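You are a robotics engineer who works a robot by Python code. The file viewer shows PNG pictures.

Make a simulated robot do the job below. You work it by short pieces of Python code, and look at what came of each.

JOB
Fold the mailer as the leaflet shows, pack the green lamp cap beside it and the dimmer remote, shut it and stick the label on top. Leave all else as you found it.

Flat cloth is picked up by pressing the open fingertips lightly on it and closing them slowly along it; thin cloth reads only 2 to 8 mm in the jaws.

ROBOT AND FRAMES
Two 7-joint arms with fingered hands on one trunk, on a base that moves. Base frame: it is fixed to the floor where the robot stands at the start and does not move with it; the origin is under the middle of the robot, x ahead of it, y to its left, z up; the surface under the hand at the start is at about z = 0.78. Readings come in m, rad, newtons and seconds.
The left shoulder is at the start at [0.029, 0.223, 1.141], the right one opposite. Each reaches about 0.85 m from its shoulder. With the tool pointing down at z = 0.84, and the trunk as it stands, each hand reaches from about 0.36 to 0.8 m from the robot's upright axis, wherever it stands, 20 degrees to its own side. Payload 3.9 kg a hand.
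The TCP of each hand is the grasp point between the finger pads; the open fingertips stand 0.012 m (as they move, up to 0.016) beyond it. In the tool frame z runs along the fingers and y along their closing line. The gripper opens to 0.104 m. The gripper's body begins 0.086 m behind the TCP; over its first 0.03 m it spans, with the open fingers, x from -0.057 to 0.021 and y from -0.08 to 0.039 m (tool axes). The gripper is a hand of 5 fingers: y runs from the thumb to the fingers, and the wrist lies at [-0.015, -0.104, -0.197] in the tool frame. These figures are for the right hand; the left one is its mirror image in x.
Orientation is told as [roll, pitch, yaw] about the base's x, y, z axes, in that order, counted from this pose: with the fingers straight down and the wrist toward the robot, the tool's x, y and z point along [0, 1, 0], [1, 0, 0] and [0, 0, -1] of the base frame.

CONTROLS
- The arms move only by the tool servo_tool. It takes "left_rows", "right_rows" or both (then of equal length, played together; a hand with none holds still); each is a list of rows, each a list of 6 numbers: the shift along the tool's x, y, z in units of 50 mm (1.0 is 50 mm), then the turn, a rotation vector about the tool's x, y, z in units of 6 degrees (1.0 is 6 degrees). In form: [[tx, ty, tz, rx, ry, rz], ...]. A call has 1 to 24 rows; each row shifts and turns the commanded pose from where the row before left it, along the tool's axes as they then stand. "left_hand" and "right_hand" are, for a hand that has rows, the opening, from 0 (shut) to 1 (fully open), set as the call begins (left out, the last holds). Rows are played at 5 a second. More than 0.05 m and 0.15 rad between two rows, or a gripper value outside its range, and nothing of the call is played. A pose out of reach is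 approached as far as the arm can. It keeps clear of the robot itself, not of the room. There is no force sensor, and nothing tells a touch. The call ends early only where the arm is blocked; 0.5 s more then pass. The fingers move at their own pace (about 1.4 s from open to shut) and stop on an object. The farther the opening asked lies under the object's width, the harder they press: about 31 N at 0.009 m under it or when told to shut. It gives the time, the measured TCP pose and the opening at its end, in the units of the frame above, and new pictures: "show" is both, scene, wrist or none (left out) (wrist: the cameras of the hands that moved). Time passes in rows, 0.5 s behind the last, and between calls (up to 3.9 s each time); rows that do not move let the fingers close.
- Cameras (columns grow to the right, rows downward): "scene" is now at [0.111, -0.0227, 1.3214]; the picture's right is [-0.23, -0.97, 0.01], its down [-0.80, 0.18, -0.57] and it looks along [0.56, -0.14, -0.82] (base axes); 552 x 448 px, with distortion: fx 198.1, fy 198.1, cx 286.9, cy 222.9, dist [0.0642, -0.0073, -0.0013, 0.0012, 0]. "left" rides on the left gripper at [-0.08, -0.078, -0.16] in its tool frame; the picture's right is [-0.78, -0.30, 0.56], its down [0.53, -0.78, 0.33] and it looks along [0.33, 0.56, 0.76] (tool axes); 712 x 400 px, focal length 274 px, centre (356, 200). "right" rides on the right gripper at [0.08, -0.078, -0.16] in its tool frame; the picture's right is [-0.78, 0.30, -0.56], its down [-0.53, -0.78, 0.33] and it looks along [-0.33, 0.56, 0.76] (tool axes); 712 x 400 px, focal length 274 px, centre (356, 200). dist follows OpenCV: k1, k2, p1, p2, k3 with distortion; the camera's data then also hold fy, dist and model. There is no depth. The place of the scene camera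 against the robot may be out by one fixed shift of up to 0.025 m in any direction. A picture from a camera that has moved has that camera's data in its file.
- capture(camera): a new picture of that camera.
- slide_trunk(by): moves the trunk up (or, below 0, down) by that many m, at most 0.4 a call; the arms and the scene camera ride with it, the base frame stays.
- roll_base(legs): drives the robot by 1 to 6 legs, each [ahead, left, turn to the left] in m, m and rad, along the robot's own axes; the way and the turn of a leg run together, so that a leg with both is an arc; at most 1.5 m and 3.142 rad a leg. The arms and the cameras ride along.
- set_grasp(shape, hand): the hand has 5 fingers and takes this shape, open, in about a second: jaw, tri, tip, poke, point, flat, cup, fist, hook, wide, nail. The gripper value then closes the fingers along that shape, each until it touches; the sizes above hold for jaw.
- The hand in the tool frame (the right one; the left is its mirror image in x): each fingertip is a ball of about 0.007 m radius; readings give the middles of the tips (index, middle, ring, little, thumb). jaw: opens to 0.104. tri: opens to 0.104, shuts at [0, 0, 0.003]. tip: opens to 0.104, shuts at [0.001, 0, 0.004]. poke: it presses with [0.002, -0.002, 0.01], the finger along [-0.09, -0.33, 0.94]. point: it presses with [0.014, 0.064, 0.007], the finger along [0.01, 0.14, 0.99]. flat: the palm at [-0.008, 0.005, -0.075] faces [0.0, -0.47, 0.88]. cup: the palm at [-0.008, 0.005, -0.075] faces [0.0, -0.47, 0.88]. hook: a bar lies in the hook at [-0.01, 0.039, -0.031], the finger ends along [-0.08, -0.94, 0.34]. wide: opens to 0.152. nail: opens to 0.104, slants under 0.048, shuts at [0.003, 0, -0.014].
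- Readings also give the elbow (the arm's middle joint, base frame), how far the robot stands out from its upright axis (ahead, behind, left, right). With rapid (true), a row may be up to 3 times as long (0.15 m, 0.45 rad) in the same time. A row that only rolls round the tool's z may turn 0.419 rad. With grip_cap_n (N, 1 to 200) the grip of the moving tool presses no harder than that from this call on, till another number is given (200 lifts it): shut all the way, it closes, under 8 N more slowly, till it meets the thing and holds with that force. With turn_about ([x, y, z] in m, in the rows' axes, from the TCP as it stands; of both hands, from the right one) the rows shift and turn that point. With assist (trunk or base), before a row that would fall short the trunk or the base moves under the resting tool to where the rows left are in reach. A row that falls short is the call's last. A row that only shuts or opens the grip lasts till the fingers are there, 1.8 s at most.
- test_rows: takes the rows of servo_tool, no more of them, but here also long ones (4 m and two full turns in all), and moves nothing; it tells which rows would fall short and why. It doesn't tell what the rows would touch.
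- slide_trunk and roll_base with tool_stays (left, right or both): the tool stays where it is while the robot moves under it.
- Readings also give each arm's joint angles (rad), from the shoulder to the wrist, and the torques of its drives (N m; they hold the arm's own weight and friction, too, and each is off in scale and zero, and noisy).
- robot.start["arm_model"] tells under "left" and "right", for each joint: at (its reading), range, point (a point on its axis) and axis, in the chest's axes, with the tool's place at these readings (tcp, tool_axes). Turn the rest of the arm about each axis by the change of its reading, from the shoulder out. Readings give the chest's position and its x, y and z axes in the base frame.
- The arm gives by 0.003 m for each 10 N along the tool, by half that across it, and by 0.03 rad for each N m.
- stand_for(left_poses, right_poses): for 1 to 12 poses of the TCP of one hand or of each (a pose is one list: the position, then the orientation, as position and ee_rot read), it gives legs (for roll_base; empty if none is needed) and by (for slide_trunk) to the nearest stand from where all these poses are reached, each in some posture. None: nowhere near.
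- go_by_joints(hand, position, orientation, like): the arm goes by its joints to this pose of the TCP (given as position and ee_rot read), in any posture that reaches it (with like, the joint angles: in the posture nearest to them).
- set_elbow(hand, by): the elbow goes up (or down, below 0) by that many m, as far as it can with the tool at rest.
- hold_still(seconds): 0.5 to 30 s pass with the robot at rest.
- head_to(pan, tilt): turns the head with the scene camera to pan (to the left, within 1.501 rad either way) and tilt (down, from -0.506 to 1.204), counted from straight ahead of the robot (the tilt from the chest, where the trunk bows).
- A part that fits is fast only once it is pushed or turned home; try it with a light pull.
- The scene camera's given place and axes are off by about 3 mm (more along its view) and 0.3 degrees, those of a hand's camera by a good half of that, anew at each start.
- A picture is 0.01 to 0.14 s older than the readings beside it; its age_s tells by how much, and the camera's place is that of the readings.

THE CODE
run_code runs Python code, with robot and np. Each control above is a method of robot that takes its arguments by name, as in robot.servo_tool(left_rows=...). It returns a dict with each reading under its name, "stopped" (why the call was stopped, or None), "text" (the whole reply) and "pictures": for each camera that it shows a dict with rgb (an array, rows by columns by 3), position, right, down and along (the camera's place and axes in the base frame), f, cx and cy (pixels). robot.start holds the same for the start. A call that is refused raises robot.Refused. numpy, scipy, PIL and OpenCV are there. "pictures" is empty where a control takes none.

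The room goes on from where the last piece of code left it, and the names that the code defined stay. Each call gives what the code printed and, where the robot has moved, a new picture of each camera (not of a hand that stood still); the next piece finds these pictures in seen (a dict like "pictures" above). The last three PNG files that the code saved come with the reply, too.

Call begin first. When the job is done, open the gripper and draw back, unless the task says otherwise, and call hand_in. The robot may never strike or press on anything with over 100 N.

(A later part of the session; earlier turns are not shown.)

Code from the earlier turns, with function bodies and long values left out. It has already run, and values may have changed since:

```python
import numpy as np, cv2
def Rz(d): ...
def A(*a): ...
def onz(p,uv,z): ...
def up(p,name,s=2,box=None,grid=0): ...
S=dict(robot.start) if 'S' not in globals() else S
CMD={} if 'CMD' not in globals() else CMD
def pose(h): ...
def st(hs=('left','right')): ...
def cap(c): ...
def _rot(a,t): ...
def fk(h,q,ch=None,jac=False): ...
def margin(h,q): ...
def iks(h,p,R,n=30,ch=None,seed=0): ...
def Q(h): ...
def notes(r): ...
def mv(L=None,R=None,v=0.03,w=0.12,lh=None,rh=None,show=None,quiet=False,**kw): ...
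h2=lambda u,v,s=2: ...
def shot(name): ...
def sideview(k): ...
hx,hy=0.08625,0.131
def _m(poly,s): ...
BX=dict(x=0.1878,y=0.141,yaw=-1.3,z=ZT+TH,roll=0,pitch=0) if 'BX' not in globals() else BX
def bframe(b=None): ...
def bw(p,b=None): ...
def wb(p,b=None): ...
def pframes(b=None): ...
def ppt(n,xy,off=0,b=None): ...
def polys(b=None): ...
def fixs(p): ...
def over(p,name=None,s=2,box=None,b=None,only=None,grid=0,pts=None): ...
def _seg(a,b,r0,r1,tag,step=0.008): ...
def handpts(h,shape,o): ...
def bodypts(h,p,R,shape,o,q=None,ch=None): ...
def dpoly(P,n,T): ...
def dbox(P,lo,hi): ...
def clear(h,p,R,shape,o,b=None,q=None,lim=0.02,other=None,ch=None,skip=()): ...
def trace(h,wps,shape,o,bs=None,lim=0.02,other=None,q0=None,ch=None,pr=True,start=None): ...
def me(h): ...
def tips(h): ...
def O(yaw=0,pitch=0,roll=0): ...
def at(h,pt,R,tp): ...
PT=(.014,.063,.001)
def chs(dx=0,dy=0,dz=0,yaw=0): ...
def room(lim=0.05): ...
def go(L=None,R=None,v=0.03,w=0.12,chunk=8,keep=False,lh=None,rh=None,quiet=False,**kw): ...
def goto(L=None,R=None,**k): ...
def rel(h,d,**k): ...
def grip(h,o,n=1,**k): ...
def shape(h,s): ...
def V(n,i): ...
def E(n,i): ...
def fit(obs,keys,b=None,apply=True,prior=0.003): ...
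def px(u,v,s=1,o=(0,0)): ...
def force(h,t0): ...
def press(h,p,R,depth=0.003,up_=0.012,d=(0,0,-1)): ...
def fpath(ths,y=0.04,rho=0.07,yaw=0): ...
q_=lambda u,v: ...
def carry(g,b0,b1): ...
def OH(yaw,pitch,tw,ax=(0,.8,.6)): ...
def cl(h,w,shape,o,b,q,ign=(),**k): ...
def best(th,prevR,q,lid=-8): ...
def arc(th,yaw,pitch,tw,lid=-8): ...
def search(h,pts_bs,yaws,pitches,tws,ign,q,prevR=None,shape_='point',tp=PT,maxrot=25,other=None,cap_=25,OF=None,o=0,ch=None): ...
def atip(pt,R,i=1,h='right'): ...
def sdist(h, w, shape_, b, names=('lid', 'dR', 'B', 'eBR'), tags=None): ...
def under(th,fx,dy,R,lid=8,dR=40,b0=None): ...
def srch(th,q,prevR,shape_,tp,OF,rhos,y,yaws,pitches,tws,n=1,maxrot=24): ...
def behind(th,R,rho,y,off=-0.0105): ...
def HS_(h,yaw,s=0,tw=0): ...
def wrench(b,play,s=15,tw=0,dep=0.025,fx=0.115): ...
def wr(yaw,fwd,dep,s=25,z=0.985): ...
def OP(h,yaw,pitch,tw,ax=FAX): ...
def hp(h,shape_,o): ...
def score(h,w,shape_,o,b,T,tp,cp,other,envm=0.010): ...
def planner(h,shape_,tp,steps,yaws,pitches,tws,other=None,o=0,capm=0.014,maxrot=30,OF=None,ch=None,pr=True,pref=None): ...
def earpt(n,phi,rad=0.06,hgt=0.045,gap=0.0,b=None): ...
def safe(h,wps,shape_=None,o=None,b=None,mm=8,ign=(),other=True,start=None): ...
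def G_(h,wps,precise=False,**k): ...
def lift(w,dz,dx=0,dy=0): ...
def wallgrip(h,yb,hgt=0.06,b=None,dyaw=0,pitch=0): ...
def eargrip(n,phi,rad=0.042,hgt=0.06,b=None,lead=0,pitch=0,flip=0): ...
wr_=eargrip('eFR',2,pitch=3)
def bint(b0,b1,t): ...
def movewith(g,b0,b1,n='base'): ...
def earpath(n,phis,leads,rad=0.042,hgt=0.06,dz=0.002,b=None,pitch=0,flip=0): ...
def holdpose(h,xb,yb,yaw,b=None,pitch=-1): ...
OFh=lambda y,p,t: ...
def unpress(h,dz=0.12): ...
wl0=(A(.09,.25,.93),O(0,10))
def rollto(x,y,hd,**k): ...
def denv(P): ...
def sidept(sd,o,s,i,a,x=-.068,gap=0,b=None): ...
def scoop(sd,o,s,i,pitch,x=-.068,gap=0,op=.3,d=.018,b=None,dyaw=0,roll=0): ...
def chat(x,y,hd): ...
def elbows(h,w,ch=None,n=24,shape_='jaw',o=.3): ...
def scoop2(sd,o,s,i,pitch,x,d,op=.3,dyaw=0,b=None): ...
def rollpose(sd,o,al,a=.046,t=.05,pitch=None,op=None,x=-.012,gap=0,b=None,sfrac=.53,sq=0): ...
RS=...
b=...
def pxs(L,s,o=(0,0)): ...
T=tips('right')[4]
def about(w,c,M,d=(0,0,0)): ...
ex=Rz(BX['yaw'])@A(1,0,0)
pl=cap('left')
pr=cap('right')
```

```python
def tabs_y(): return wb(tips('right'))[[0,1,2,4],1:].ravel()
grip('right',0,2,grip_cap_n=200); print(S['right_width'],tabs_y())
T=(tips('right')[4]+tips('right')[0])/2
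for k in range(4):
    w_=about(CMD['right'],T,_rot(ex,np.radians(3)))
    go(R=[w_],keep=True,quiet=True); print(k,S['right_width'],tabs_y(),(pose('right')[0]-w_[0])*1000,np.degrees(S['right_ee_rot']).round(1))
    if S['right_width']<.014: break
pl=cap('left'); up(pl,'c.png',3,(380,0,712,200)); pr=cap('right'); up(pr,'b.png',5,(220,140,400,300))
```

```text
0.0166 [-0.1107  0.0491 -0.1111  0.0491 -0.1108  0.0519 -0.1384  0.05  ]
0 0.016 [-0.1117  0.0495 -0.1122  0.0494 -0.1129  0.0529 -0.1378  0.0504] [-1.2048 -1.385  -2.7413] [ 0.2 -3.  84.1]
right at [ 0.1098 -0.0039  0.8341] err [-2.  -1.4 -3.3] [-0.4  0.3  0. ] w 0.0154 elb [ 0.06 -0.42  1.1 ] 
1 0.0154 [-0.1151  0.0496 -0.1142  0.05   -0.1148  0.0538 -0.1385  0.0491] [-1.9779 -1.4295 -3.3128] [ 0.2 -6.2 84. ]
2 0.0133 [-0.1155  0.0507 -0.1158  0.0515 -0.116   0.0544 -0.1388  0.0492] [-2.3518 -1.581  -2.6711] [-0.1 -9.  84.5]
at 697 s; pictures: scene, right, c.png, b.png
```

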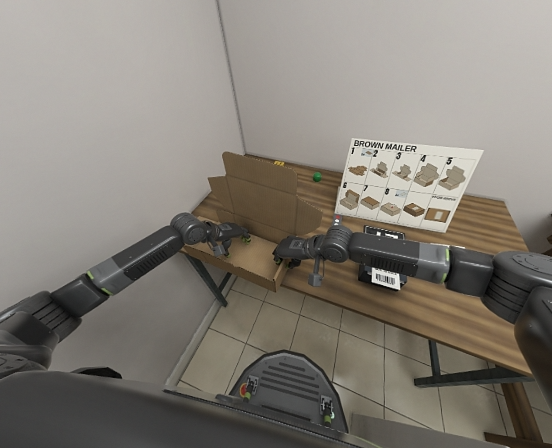

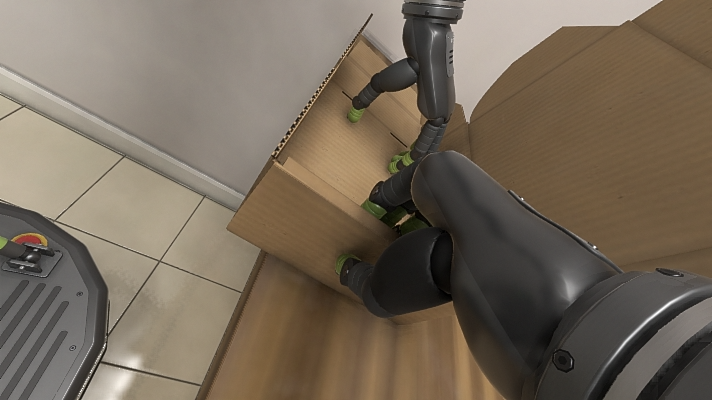

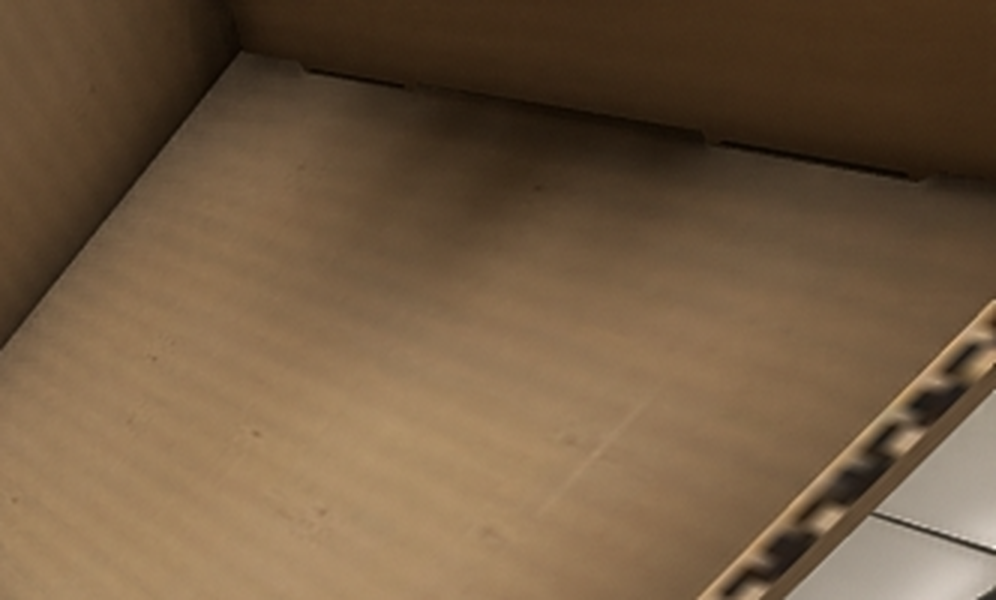

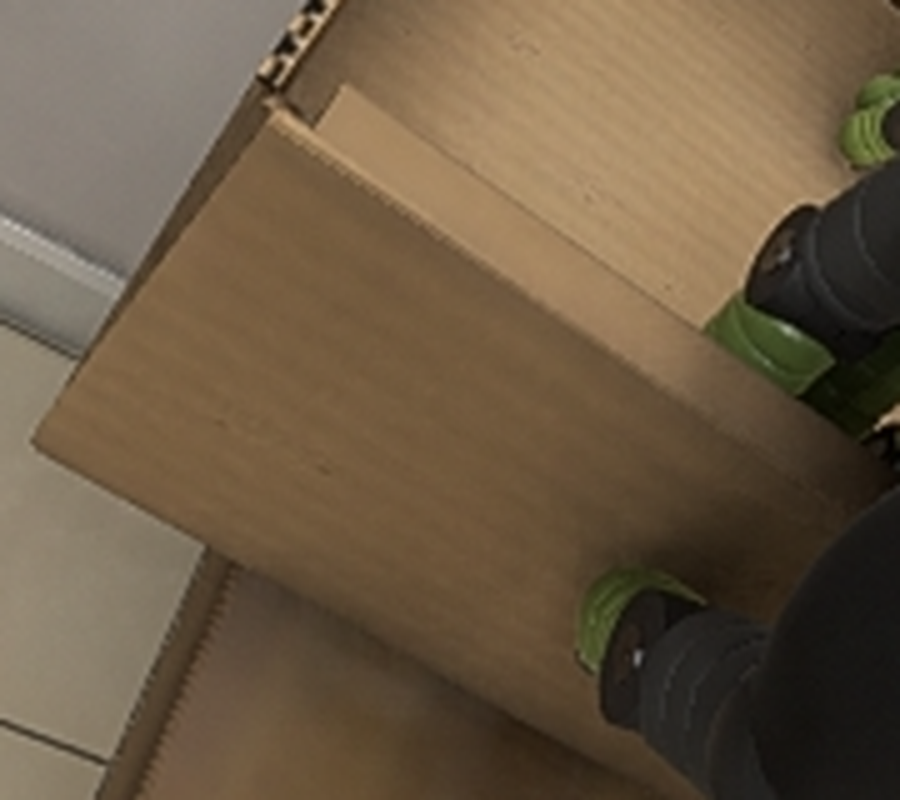

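```python
print(wb(onz(pl,pxs([(310,70),(404,87),(722,143),(910,178)],3,(380,0)),0.783)))
for k in range(3):
    w_=about(CMD['right'],T,_rot(ex,np.radians(3)))
    go(R=[w_],keep=True,quiet=True); print(k,S['right_width'],tabs_y(),(pose('right')[0]-w_[0])*1000,np.degrees(S['right_ee_rot']).round(1))
    pl=cap('left'); up(pl,'abc'[k]+'.png',4,(440,0,712,100))
```

```text
[[ 0.0569 -0.1175  0.    ]
 [ 0.0299 -0.1171  0.    ]
 [-0.0362 -0.1166  0.    ]
 [-0.0636 -0.1161  0.    ]]
0 0.0129 [-0.1181  0.0502 -0.1179  0.0511 -0.1183  0.0555 -0.1364  0.048 ] [-1.5265 -1.7402 -3.2164] [ -0.1 -12.   84.5]
1 0.0102 [-0.1178  0.0513 -0.1186  0.0521 -0.1184  0.056  -0.1372  0.0478] [-1.7021 -1.3078 -3.0493] [  0.1 -15.   84.3]
2 0.0101 [-0.1183  0.0528 -0.1184  0.0523 -0.1187  0.0575 -0.136   0.0481] [-1.9786 -1.0844 -1.8703] [  0.2 -18.   84.3]
at 699 s; pictures: scene, right, a.png, b.png, c.png
```

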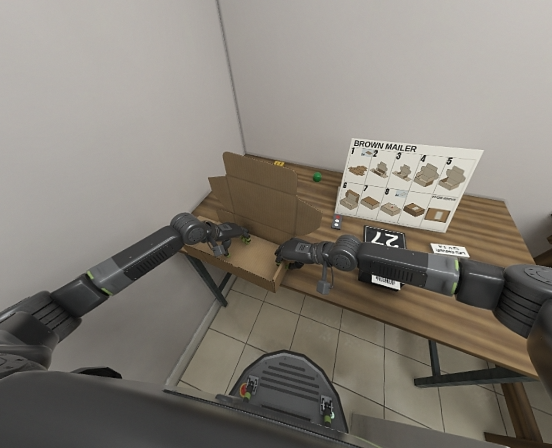

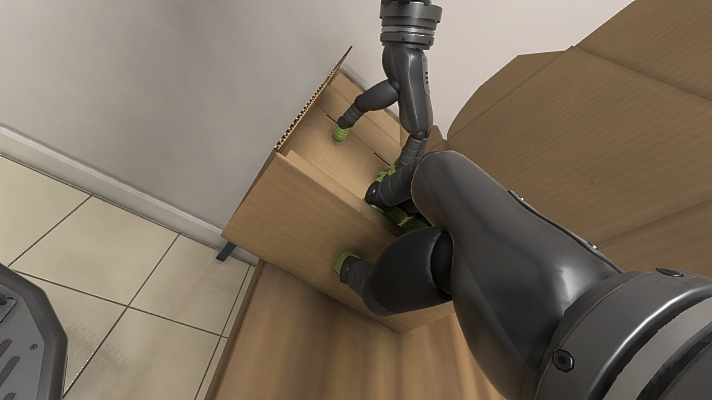

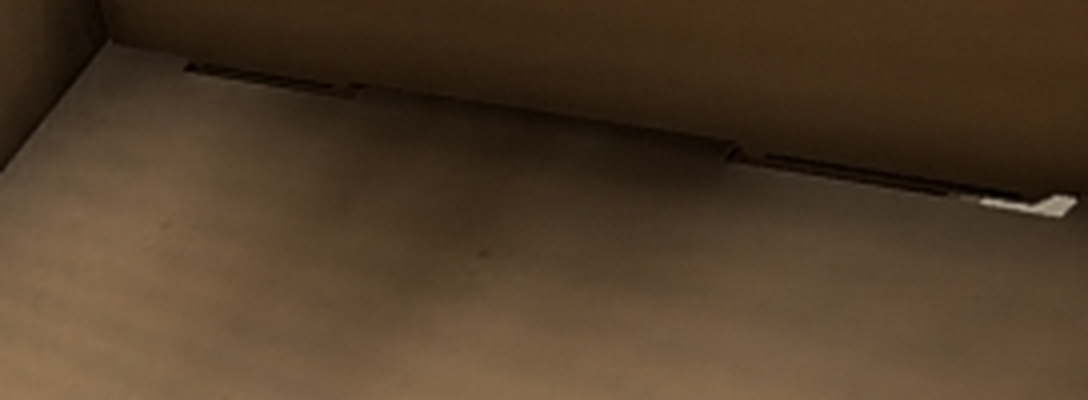

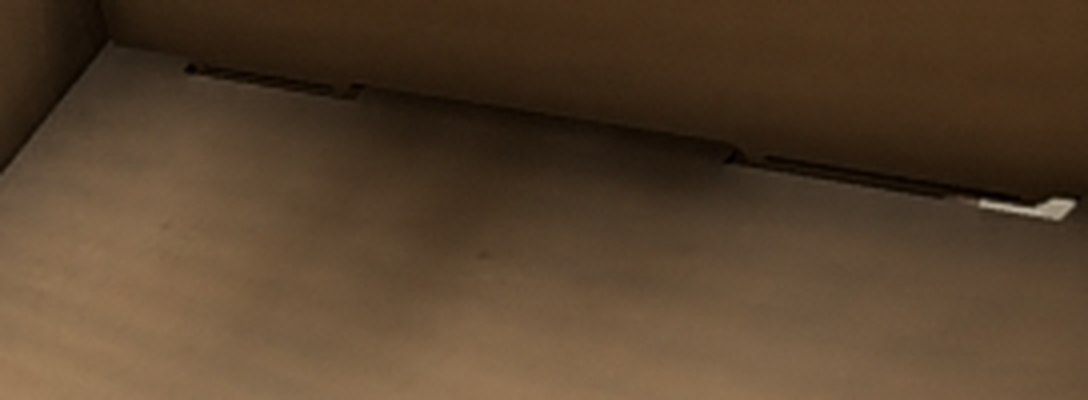

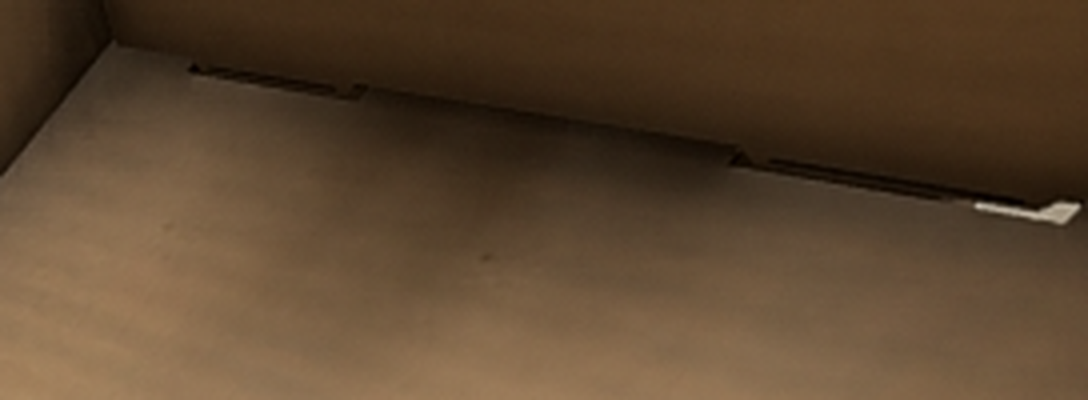

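```python
for k in range(3):
    w_=about(CMD['right'],T,_rot(ex,np.radians(-7)),A(0,0,-.0015))
    go(R=[w_],keep=True,quiet=True,w=0.06); print(k,S['right_width'],tabs_y(),(pose('right')[0]-w_[0])*1000,np.degrees(S['right_ee_rot']).round(1))
    pl=cap('left'); up(pl,'abc'[k]+'.png',4,(440,0,712,100))
```

```text
0 0.0096 [-0.1191  0.0514 -0.1177  0.0527 -0.1179  0.0565 -0.1361  0.049 ] [-1.8349 -1.3195 -0.6694] [ -0.3 -11.   84.3]
1 0.0082 [-0.1179  0.049  -0.1181  0.0493 -0.1175  0.0538 -0.1351  0.0473] [-3.3767 -0.2173 -0.8112] [ 0.1 -4.5 84.1]
2 0.0085 [-0.1176  0.0476 -0.1178  0.0481 -0.1166  0.0526 -0.1349  0.048 ] [-3.2034  0.0283  0.1872] [-0.3  2.3 84.2]
at 702 s; pictures: scene, right, a.png, b.png, c.png
```

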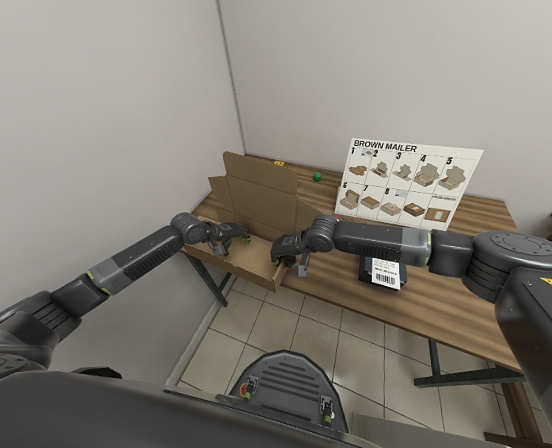

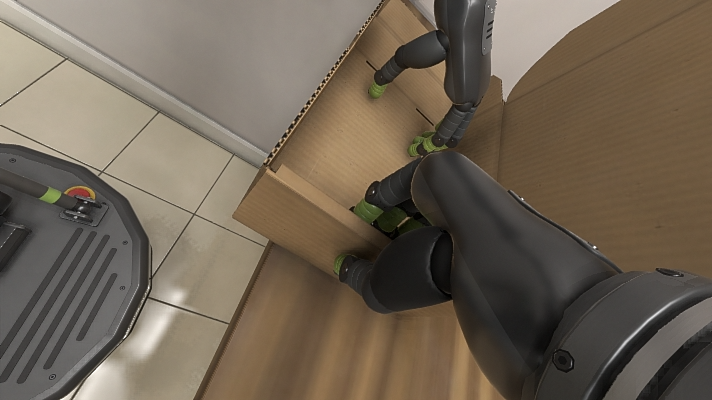

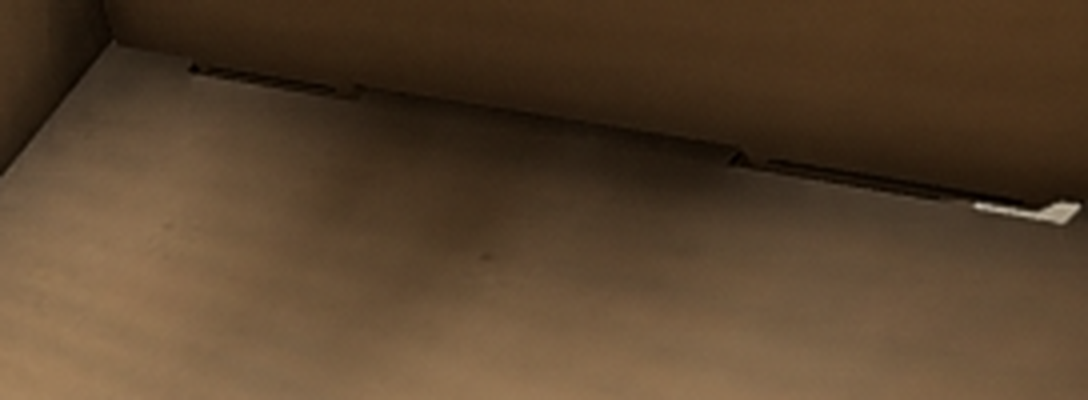

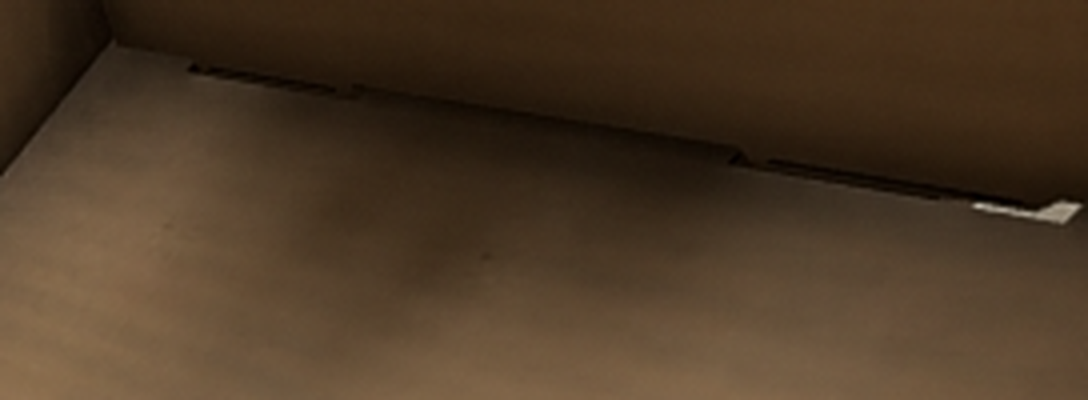

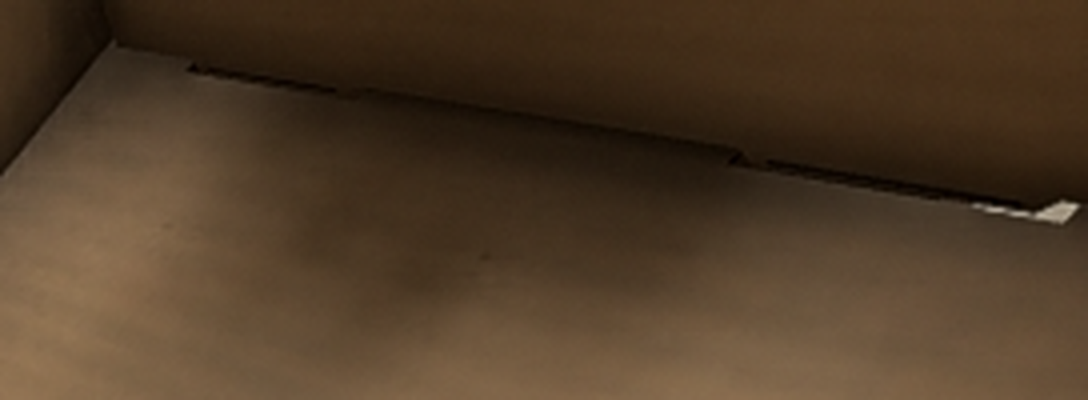

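```python
w_=about(CMD['right'],T,_rot(ex,np.radians(-5)),A(0,0,-.004))
go(R=[w_],keep=True,quiet=True,w=0.05); print(S['right_width'],tabs_y(),(pose('right')[0]-w_[0])*1000)
pl=cap('left'); up(pl,'a.png',4,(440,0,712,100))
w_=about(CMD['right'],T,_rot(ex,np.radians(3)),A(0,0,.003)); go(R=[w_],keep=True,quiet=True,w=0.05)
grip('right',.16,2); print(S['right_width'])
pl=cap('left'); up(pl,'b.png',4,(440,0,712,100))
grip('right',.3,2); print(S['right_width'])
pl=cap('left'); up(pl,'c.png',4,(440,0,712,100))
```

```text
right at [ 0.1099 -0.0028  0.835 ] err [-1.9 -0.6  5.5] [ 0.2 -0.1  0. ] w 0.0086 elb [ 0.08 -0.37  1.12] 
0.0086 [-0.1183  0.0483 -0.1186  0.0487 -0.1171  0.0517 -0.1365  0.0508] [-1.9111 -0.6449  5.4862]
0.0163
0.0303
at 705 s; pictures: scene, right, a.png, b.png, c.png
```

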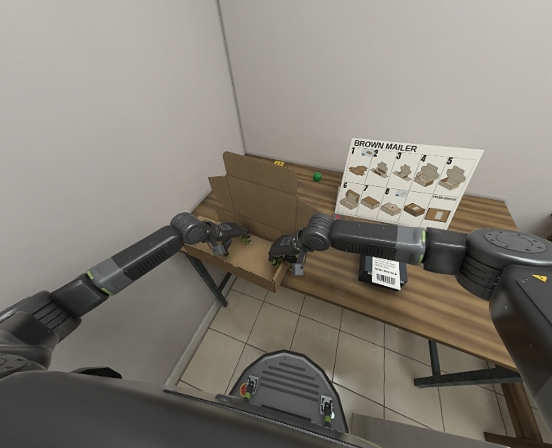

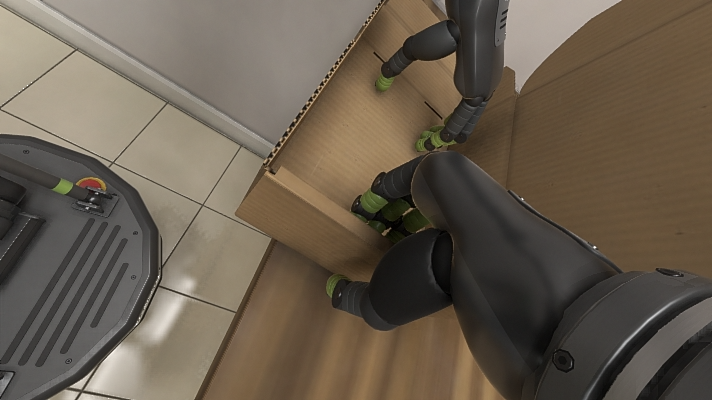

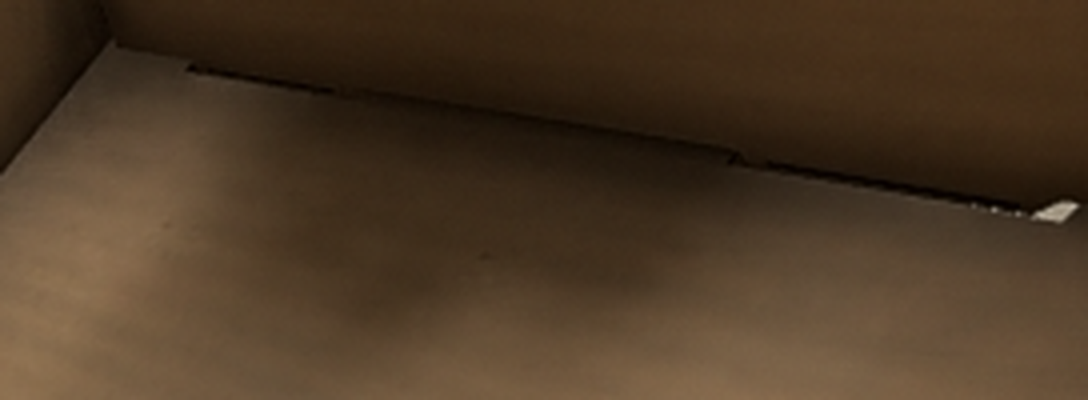

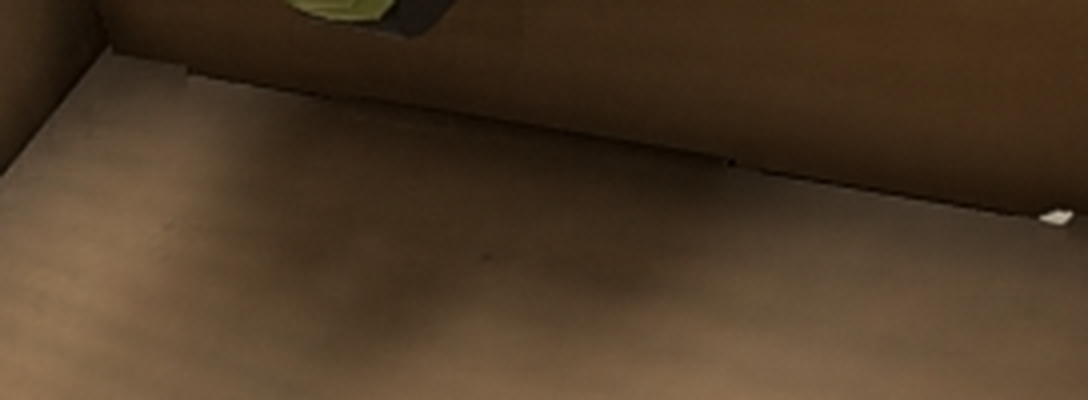

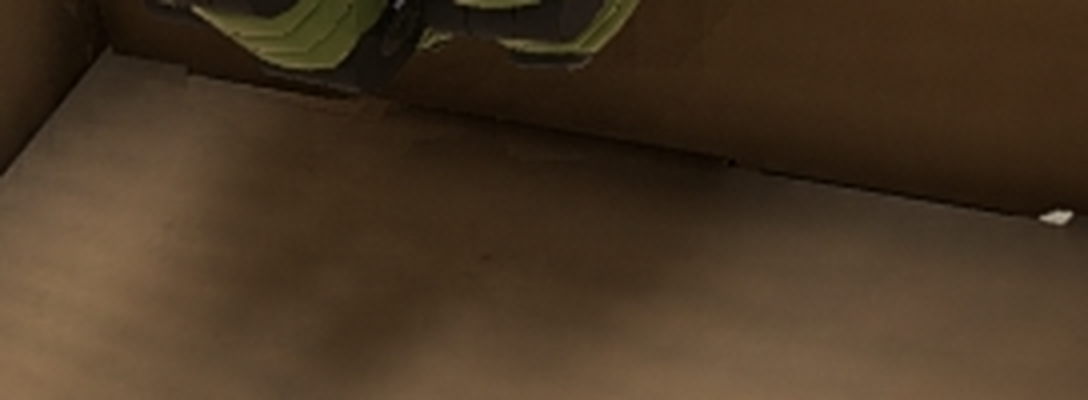

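```python
BX.update(oR=90,sR=90,iR=90,eFR=90,eBR=90)
rel('right',(0,0,.075),v=0.02,quiet=True)
p,R=pose('right'); w1=[(p+A(0.0,-.03,.02),O(50,0))]; safe('right',w1); go(R=w1)
pr=cap('right'); over(pr,'a.png',2); ps=cap('scene'); over(ps,'b.png',8,(220,210,340,300)); pl=cap('left'); up(pl,'c.png',2)
```

```text
right at [ 0.1096 -0.0323  0.9253] err [-0.9  0.1 -1.3] [ 0.1  0.1 -0.4] w 0.0303 elb [ 0.07 -0.43  1.14]
at 709 s; pictures: scene, right, a.png, b.png, c.png
```

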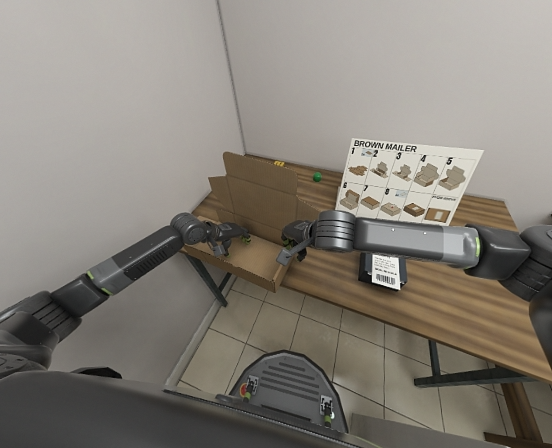

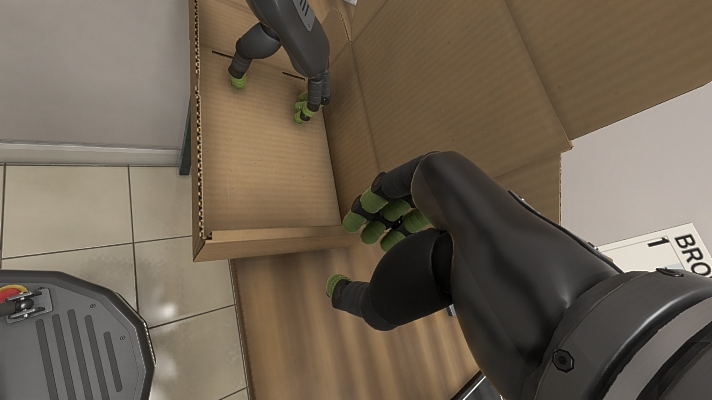

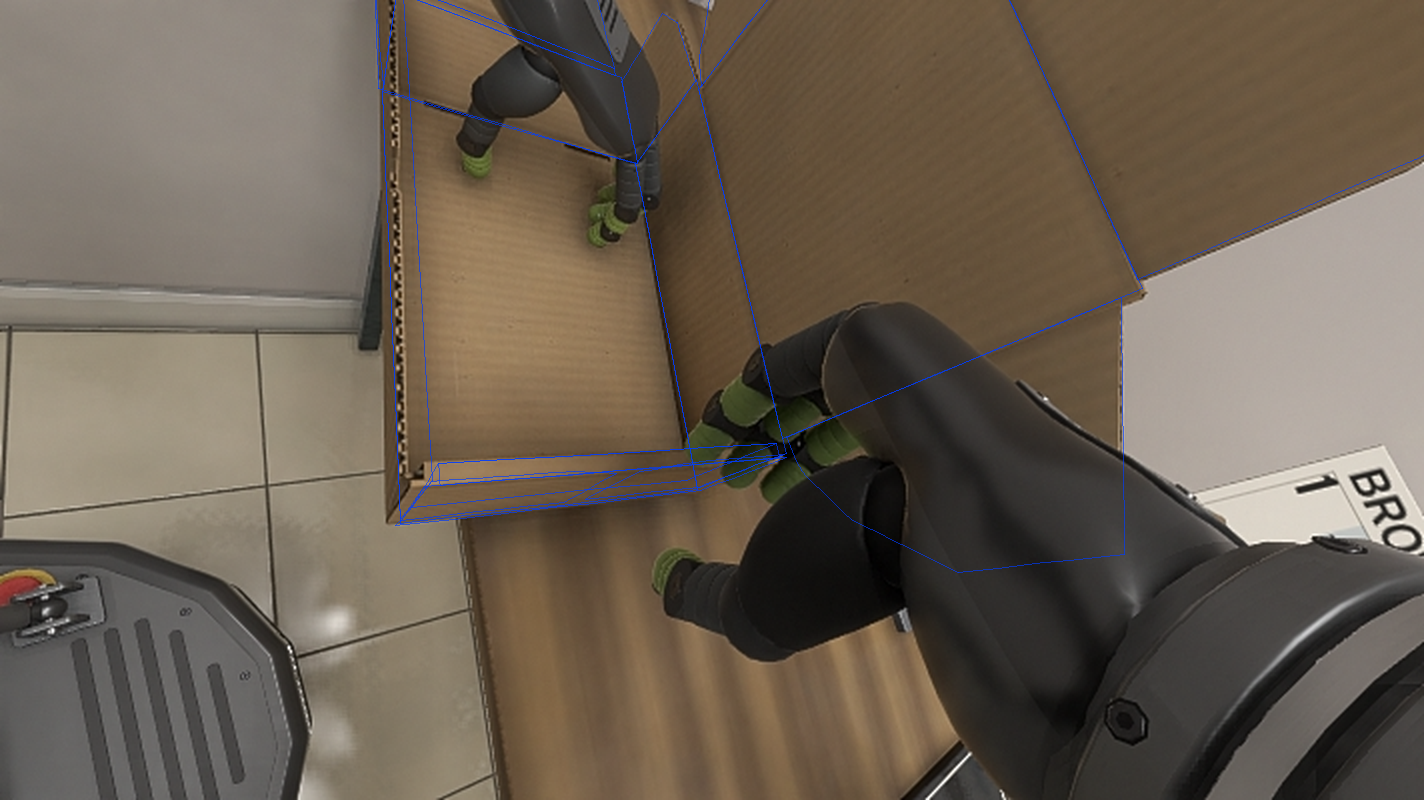

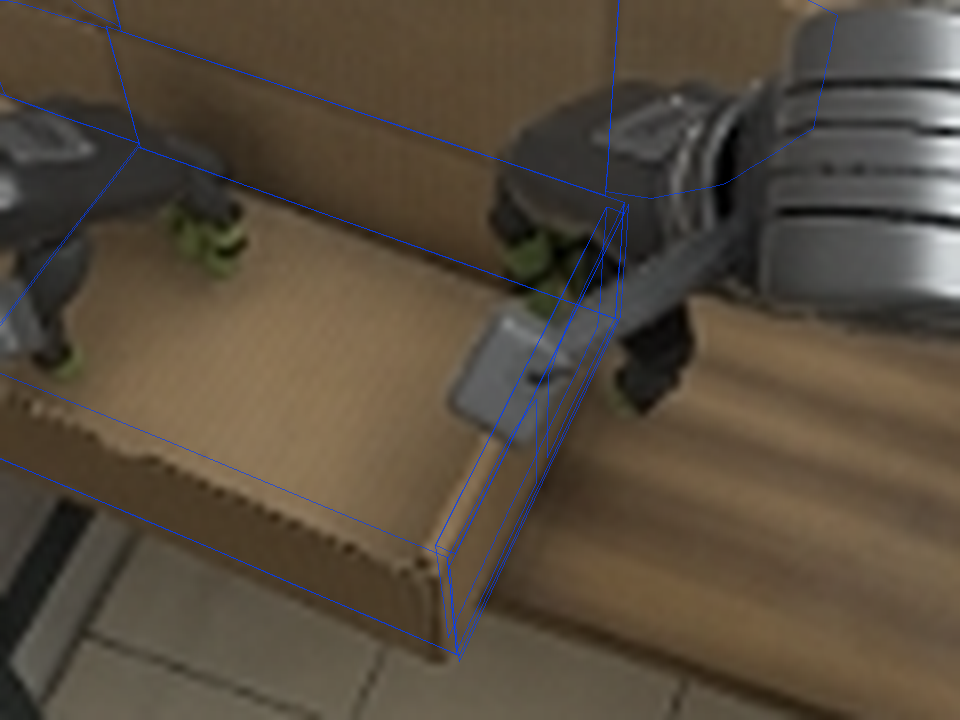

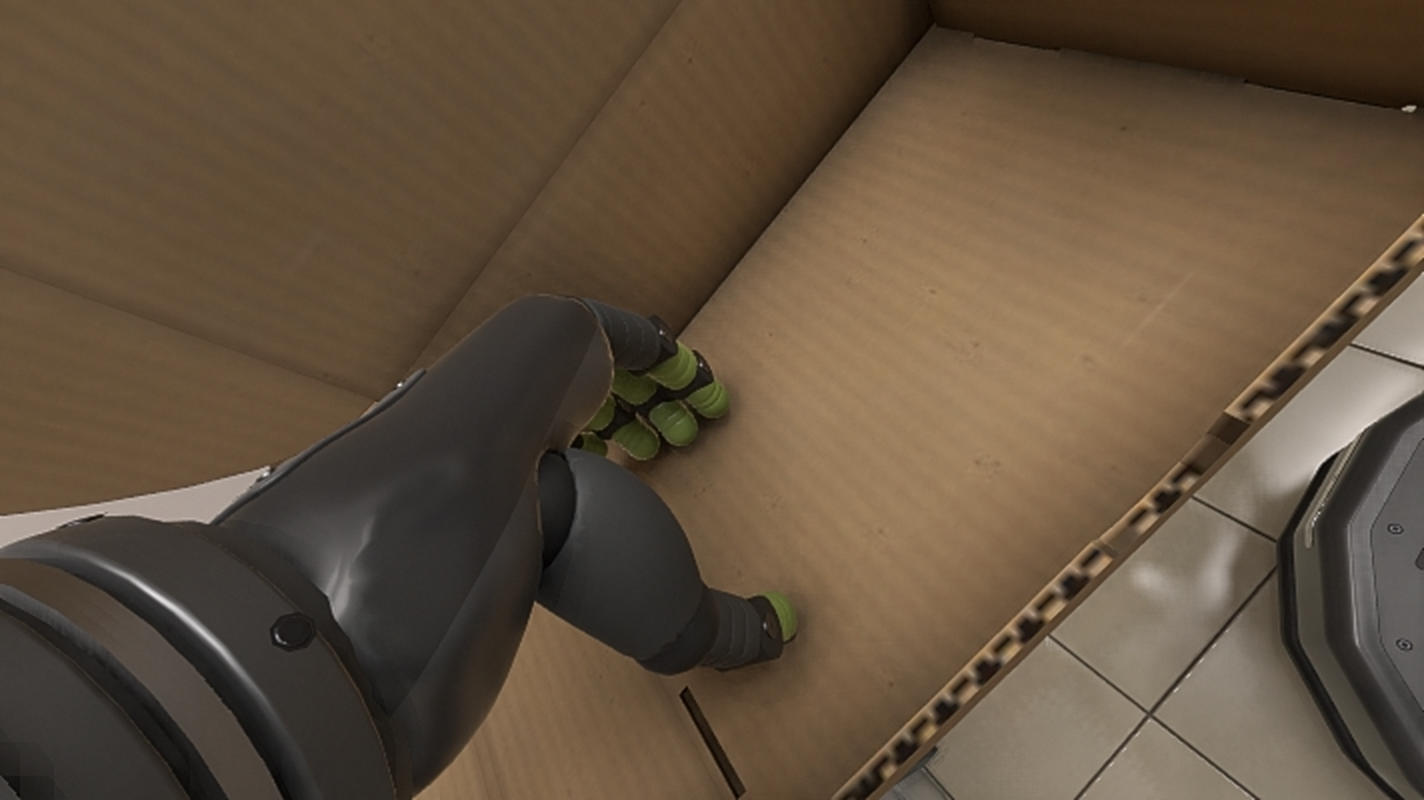

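```python
def keyposes(b):
    K={}
    K['eFL0']=(at('left',earpt('eFL',0,.062,.016,.01,b)[0],OP('left',b['yaw']-10,15,-20),PT),'point',0)
    K['eFL1']=(at('left',earpt('eFL',128,.062,.03,0,b)[0],OP('left',b['yaw']-90,0,30),PT),'point',0)
    K['eBL0']=(at('left',earpt('eBL',0,.062,.016,.01,b)[0],OP('left',b['yaw']-135,0,-30),PT),'point',0)
    K['eBL1']=(at('left',earpt('eBL',128,.062,.016,0,b)[0],OP('left',b['yaw']-92,15,-30),PT),'point',0)
    K['sc0']=(scoop('L',0,0,0,38,x=-.04,b=b)[0],'jaw',.3)
    K['sc1']=(scoop2('L',60,14,11,14,-.04,.027,b=b)[0],'jaw',.3)
    K['roll0']=(rollpose('L',57,73,pitch=34,op=.62,b=b)[0],'jaw',.62)
    K['roll1']=(rollpose('L',90,175,b=b)[0],'jaw',.2)
    return K
for (bx,by,byaw) in ((.2,-.045,25),(.215,-.035,40)):
  b=dict(BX,x=bx,y=by,yaw=byaw); print('BOX',bx,by,byaw,polys(b)['base'][:,:2].round(3).tolist(),polys(b)['iL'][1:3,:2].round(3).tolist())
  for stn in ((-.33,-.11,0),(-.42,-.11,0)):
    ch=chat(*stn); print(' stand',stn)
    for k,(w_,shp,o_) in keyposes(b).items():
        E_=[e for e in elbows('left',w_,ch,14,shp,o_) if e[0]>.15]
        print('   ',k,w_[0].round(2),[(e[0],e[3]['wallL'],float(e[2][2])) for e in E_[:7]])
```

```text
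BOX 0.2 -0.045 25 [[0.177, -0.2], [0.334, -0.127], [0.223, 0.11], [0.066, 0.037]] [[-0.006, 0.205], [0.139, 0.273]]
 stand (-0.33, -0.11, 0)
    eFL0 [-0.04  0.06  0.78] [(0.27, 85, 1.01), (0.27, 129, 0.95), (0.27, 312, 0.94)]
    eFL1 [0.14 0.09 0.82] [(0.88, 95, 1.03), (0.71, 127, 0.99), (0.57, 159, 0.96), (0.18, 243, 0.93)]
    eBL0 [0.22 0.24 0.8 ] []
    eBL1 [0.15 0.11 0.79] [(1.01, 112, 0.99), (0.93, 67, 1.06), (0.59, 183, 0.94), (0.51, 85, 1.02), (0.33, 186, 0.93), (0.19, 186, 1.16)]
    sc0 [0.04 0.2  0.78] [(0.81, 52, 0.99), (0.58, 52, 0.94), (0.23, 52, 0.91)]
    sc1 [0.09 0.09 0.93] [(0.61, 56, 1.03), (0.58, 108, 0.98), (0.55, 30, 1.08), (0.27, 18, 1.25), (0.25, 208, 0.93)]
    roll0 [0.11 0.12 0.89] [(0.91, 50, 1.03), (0.82, 112, 0.96), (0.64, 134, 0.94), (0.56, 12, 1.18), (0.53, 134, 0.92), (0.19, 134, 0.91)]
    roll1 [0.14 0.06 0.83] [(0.67, 132, 1.02), (0.4, 147, 1.0), (0.39, 202, 0.96), (0.34, 126, 1.03), (0.19, 283, 0.94)]
 stand (-0.42, -0.11, 0)
    eFL0 [-0.04  0.06  0.78] [(0.45, 98, 1.0), (0.2, 312, 0.91)]
    eFL1 [0.14 0.09 0.82] [(0.81, 155, 1.04), (0.68, 179, 1.02), (0.67, 181, 1.01), (0.24, 243, 0.99)]
    eBL0 [0.22 0.24 0.8 ] []
    eBL1 [0.15 0.11 0.79] [(0.78, 172, 1.01), (0.77, 139, 1.05), (0.75, 186, 1.0), (0.74, 153, 1.03), (0.25, 186, 1.14), (0.2, 186, 0.99)]
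    sc0 [0.04 0.2  0.78] [(0.73, 52, 0.99), (0.55, 52, 0.96), (0.4, 52, 0.95), (0.24, 52, 1.11), (0.19, 52, 0.95)]
    sc1 [0.09 0.09 0.93] [(0.8, 100, 1.03), (0.68, 107, 1.02), (0.68, 75, 1.06), (0.22, 208, 0.96)]
    roll0 [0.11 0.12 0.89] [(0.97, 92, 1.02), (0.75, 134, 0.98), (0.72, 134, 0.97), (0.71, 53, 1.15), (0.66, 134, 0.97), (0.18, 134, 0.96), (0.16, 65, 1.19)]
    roll1 [0.14 0.06 0.83] [(0.69, 189, 1.05), (0.61, 196, 1.04), (0.57, 181, 1.06), (0.41, 279, 1.0)]
BOX 0.215 -0.035 40 [[0.233, -0.191], [0.365, -0.08], [0.197, 0.121], [0.065, 0.01]] [[-0.049, 0.153], [0.074, 0.256]]
 stand (-0.33, -0.11, 0)
    eFL0 [-0.04  0.01  0.78] [(0.36, 240, 0.9), (0.26, 312, 0.93)]
    eFL1 [0.13 0.09 0.82] [(0.8, 104, 0.99), (0.74, 78, 1.03), (0.65, 168, 0.94), (0.48, 224, 0.92), (0.18, 265, 0.92)]
    eBL0 [0.16 0.24 0.8 ] [(0.55, 90, 1.06), (0.48, 90, 1.05), (0.44, 90, 1.13), (0.43, 90, 1.04), (0.23, 90, 1.01)]
    eBL1 [0.13 0.1  0.79] [(0.9, 79, 1.0), (0.38, 51, 1.17), (0.32, 206, 0.91), (0.19, 213, 0.92)]
    sc0 [-0.    0.16  0.78] [(0.79, 117, 0.94), (0.75, 117, 0.96), (0.29, 117, 0.89), (0.18, 1, 1.1)]
    sc1 [0.07 0.07 0.93] [(0.38, 41, 1.04), (0.33, 250, 0.91), (0.23, 116, 0.96), (0.18, 59, 1.32)]
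    roll0 [0.08 0.1  0.89] [(0.6, 96, 0.97), (0.6, 37, 1.03), (0.6, 180, 0.9), (0.56, 180, 0.9), (0.28, -3, 1.16), (0.25, -3, 1.16), (0.21, -3, 1.17)]
    roll1 [0.13 0.05 0.83] [(0.64, 138, 1.0), (0.21, 312, 0.93), (0.18, 176, 0.97)]
 stand (-0.42, -0.11, 0)
    eFL0 [-0.04  0.01  0.78] [(0.4, 255, 0.9), (0.38, 250, 0.9), (0.18, 312, 0.91)]
    eFL1 [0.13 0.09 0.82] [(0.99, 128, 1.03), (0.95, 126, 1.03), (0.87, 151, 1.0), (0.85, 154, 1.0), (0.78, 171, 0.99)]
    eBL0 [0.16 0.24 0.8 ] []
    eBL1 [0.13 0.1  0.79] [(1.0, 132, 0.99), (0.93, 151, 0.98), (0.86, 85, 1.09), (0.37, 197, 0.95), (0.29, 213, 0.94), (0.21, 106, 1.03)]
    sc0 [-0.    0.16  0.78] [(1.08, 100, 0.97), (0.85, 117, 0.93), (0.51, 117, 0.9), (0.28, 19, 1.1), (0.26, 20, 1.1), (0.18, 117, 0.92)]
    sc1 [0.07 0.07 0.93] [(0.72, 79, 1.03), (0.72, 124, 0.98), (0.72, 73, 1.04), (0.34, 250, 0.93), (0.27, 109, 1.0), (0.16, 59, 1.06)]
    roll0 [0.08 0.1  0.89] [(0.9, 121, 0.96), (0.9, 59, 1.03), (0.9, 43, 1.05), (0.77, 180, 0.93), (0.76, 180, 0.93), (0.28, 36, 1.19), (0.25, 38, 1.2)]
    roll1 [0.13 0.05 0.83] [(0.71, 182, 1.03), (0.29, 198, 1.02), (0.27, 312, 0.98), (0.23, 269, 0.98), (0.2, 171, 1.05)]
at 709 s; pictures: none, as the robot has not moved
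```

```python
unpress('left',.13)
rollto(-0.36,-0.11,0.0); st(); print(room(.1))
p,R=pose('left'); wl0=(A(0.0,.19,.97),O(0,15)); safe('left',[wl0]); go(L=[wl0],chunk=3,lh=.35)
wr_=wallgrip('right',-.04,dyaw=11)
safe('right',[lift(wr_,.075),wr_],'jaw',.35,mm=5); go(R=[lift(wr_,.075)],rh=.35,chunk=4)
pr=cap('right'); over(pr,'a.png',2); pl=cap('left'); over(pl,'b.png',2)
```

```text
[] [-0.357, -0.1157, 0.006]
left p [0.0889 0.1516 0.9311] rpy [ -0.2   0.6 -31.6] w 0.0662 jaw q [ 0.49  0.97 -0.48  1.98  1.06 -1.21  0.08] elb [-0.238  0.376  1.058]
right p [ 0.033  -0.0677  0.9251] rpy [ 0.  -0.1 43.9] w 0.0303 jaw q [ 1.32  0.44 -1.62  2.    0.78 -1.11  0.95] elb [-0.049 -0.455  1.141]
t 714.0 base [-0.357, -0.1157, 0.006] chest [-0.3827, -0.1111, 1.2217]
{'left:wallL': 41}
Traceback (most recent call last):
  File "code171", line 3, in <module>
    p,R=pose('left'); wl0=(A(0.0,.19,.97),O(0,15)); safe('left',[wl0]); go(L=[wl0],chunk=3,lh=.35)
                                                    ~~~~^^^^^^^^^^^^^^
RuntimeError: unsafe {'wallL:upper': (4, 0), 'wallL:fore': (-1, 0)} {'reach0'}
at 714 s; pictures: scene, right, left
```

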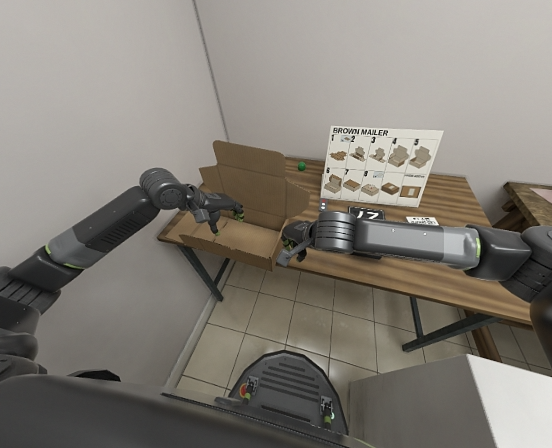

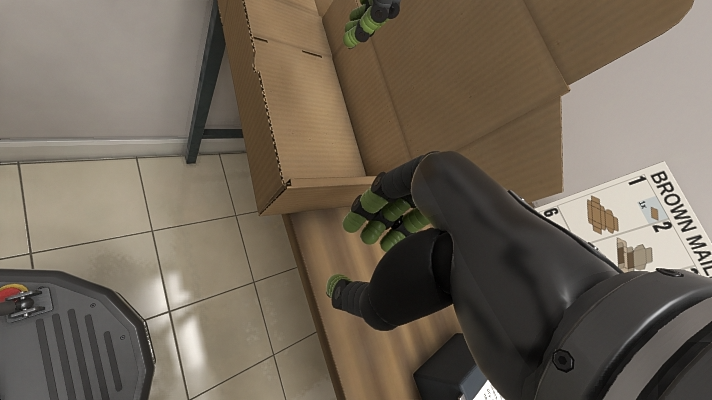

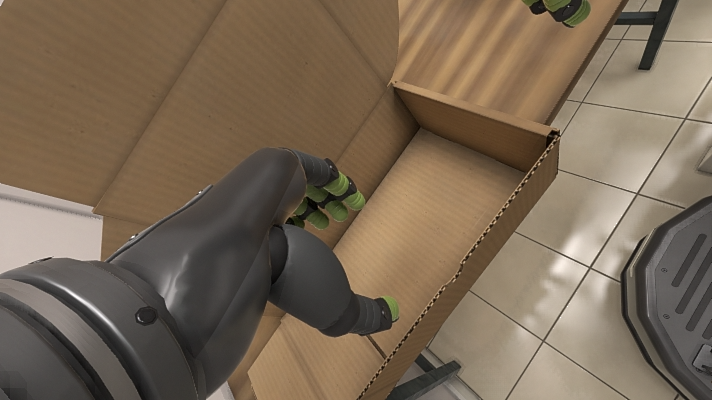

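```python
obs=[(pr_,ft,uv) for pr_,ft,uv in []]
pl=seen['left']; pr=seen['right']; over(pl,'a.png',2); over(pr,'b.png',2)
def sidegrip(sd,x=-.015,hgt=.06,b=None,pitch=0):
    b=BX if b is None else b; sy=1 if sd=='L' else -1
    return (bw((x,sy*(hy-.002),hgt),b),O(b['yaw']-sy*90,pitch))
b0=dict(BX); b1=dict(BX,x=.208,y=-.03,yaw=36)
gl=wallgrip('left',.07,dyaw=-10); gr=sidegrip('R',-.025)
BS=[bint(b0,b1,t) for t in np.linspace(0,1,7)]
WL=[lift(movewith(gl,b0,b),.004) for b in BS]; WR=[lift(movewith(gr,b0,b),.004) for b in BS]
trace('left',WL,'jaw',0,BS,0.0); print(fk('left',trace('left',WL,'jaw',0,BS,0.0,pr=False))[2][3])
trace('right',WR,'jaw',.1,BS,0.025)
print([clear('right',*r_,'jaw',.1,b,None,0.06,bodypts('left',*l_,'jaw',0)).get('other:cam') for r_,l_,b in zip(WR,WL,BS)])
```

```text
0 [0.058 0.201 0.847] e 0.000 m 0.51 [ 0.1  1.  -0.4  2.   0.8 -1.   0.3] {'F:fing': -2, 'F:thumb': -1}
1 [0.061 0.166 0.847] e 0.000 m 0.46 [ 0.2  0.9 -0.4  2.1  0.6 -1.1  0.5] {'F:fing': -2, 'F:thumb': -1}
2 [0.065 0.129 0.847] e 0.000 m 0.43 [ 0.2  0.8 -0.5  2.1  0.4 -1.3  0.7] {'F:fing': -2, 'F:thumb': -1}
3 [0.07  0.091 0.847] e 0.000 m 0.43 [ 0.3  0.6 -0.6  2.1  0.2 -1.5  0.8] {'F:fing': -2, 'F:thumb': -1}
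4 [0.078 0.053 0.847] e 0.000 m 0.42 [ 0.3  0.5 -0.6  2.   0.1 -1.6  0.9] {'F:fing': -2, 'F:thumb': -1}
5 [0.086 0.015 0.847] e 0.000 m 0.31 [ 0.4  0.3 -0.7  1.9 -0.1 -1.7  1. ] {'F:fing': -2, 'F:thumb': -1}
6 [ 0.097 -0.024  0.847] e 0.000 m 0.23 [ 0.5  0.2 -0.8  1.8 -0.2 -1.8  1.1] {'F:fing': -2, 'F:thumb': -1}
[-0.192   0.1534  0.9333]
0 [ 0.099 -0.003  0.847] e 0.000 m 0.57 [ 1.3  0.2 -1.7  1.3  1.6 -0.7 -0.5] {'eFR:fing': 6, 'eFR:thumb': 3, 'eBR:fing': 6, 'oR:fing': 8, 'oR:thumb': 1, 'sR:fing': 3, 'sR:thumb': 8, 'iR:fing': -2, 'iR:thumb': 11}
1 [ 0.126 -0.032  0.847] e 0.000 m 0.58 [ 1.3  0.2 -1.6  1.1  1.8 -0.8 -0.8] {'eFR:fing': 6, 'eFR:thumb': 3, 'eBR:fing': 6, 'oR:fing': 8, 'oR:thumb': 1, 'sR:fing': 3, 'sR:thumb': 8, 'iR:fing': -2, 'iR:thumb': 11}
2 [ 0.154 -0.059  0.847] e 0.000 m 0.55 [ 1.2  0.1 -1.5  0.9  1.9 -1.  -1.1] {'eFR:fing': 6, 'eFR:thumb': 3, 'eBR:fing': 6, 'oR:fing': 8, 'oR:thumb': 1, 'sR:fing': 3, 'sR:thumb': 8, 'iR:fing': -2, 'iR:thumb': 11}
3 [ 0.182 -0.085  0.847] e 0.000 m 0.45 [ 1.3  0.  -1.5  0.6  2.  -1.2 -1.4] {'eFR:fing': 6, 'eFR:thumb': 3, 'eBR:fing': 6, 'oR:fing': 8, 'oR:thumb': 1, 'sR:fing': 3, 'sR:thumb': 8, 'iR:fing': -2, 'iR:thumb': 11}
4 [ 0.209 -0.108  0.847] e 0.014 m 0.28 [ 1.3 -0.  -1.5  0.4  2.  -1.3 -1.7] {'eFR:fing': 6, 'eFR:thumb': 3, 'eBR:fing': 6, 'oR:fing': 8, 'oR:thumb': 1, 'sR:fing': 3, 'sR:thumb': 8, 'iR:fing': -2, 'iR:thumb': 11}
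5 [ 0.237 -0.129  0.847] e 0.044 m 0.33 [ 1.3 -0.  -1.5  0.4  2.1 -1.4 -1.8] {'eFR:fing': 6, 'eFR:thumb': 3, 'eBR:fing': 6, 'oR:fing': 8, 'oR:thumb': 1, 'sR:fing': 3, 'sR:thumb': 8, 'iR:fing': -2, 'iR:thumb': 11}
6 [ 0.264 -0.149  0.847] e 0.074 m 0.33 [ 1.3  0.  -1.5  0.4  2.1 -1.5 -1.9] {'eFR:fing': 6, 'eFR:thumb': 3, 'eBR:fing': 6, 'oR:fing': 8, 'oR:thumb': 1, 'sR:fing': 3, 'sR:thumb': 8, 'iR:fing': -2, 'iR:thumb': 11}
[None, None, None, None, None, None, None]
at 714 s; pictures: a.png, b.png
```

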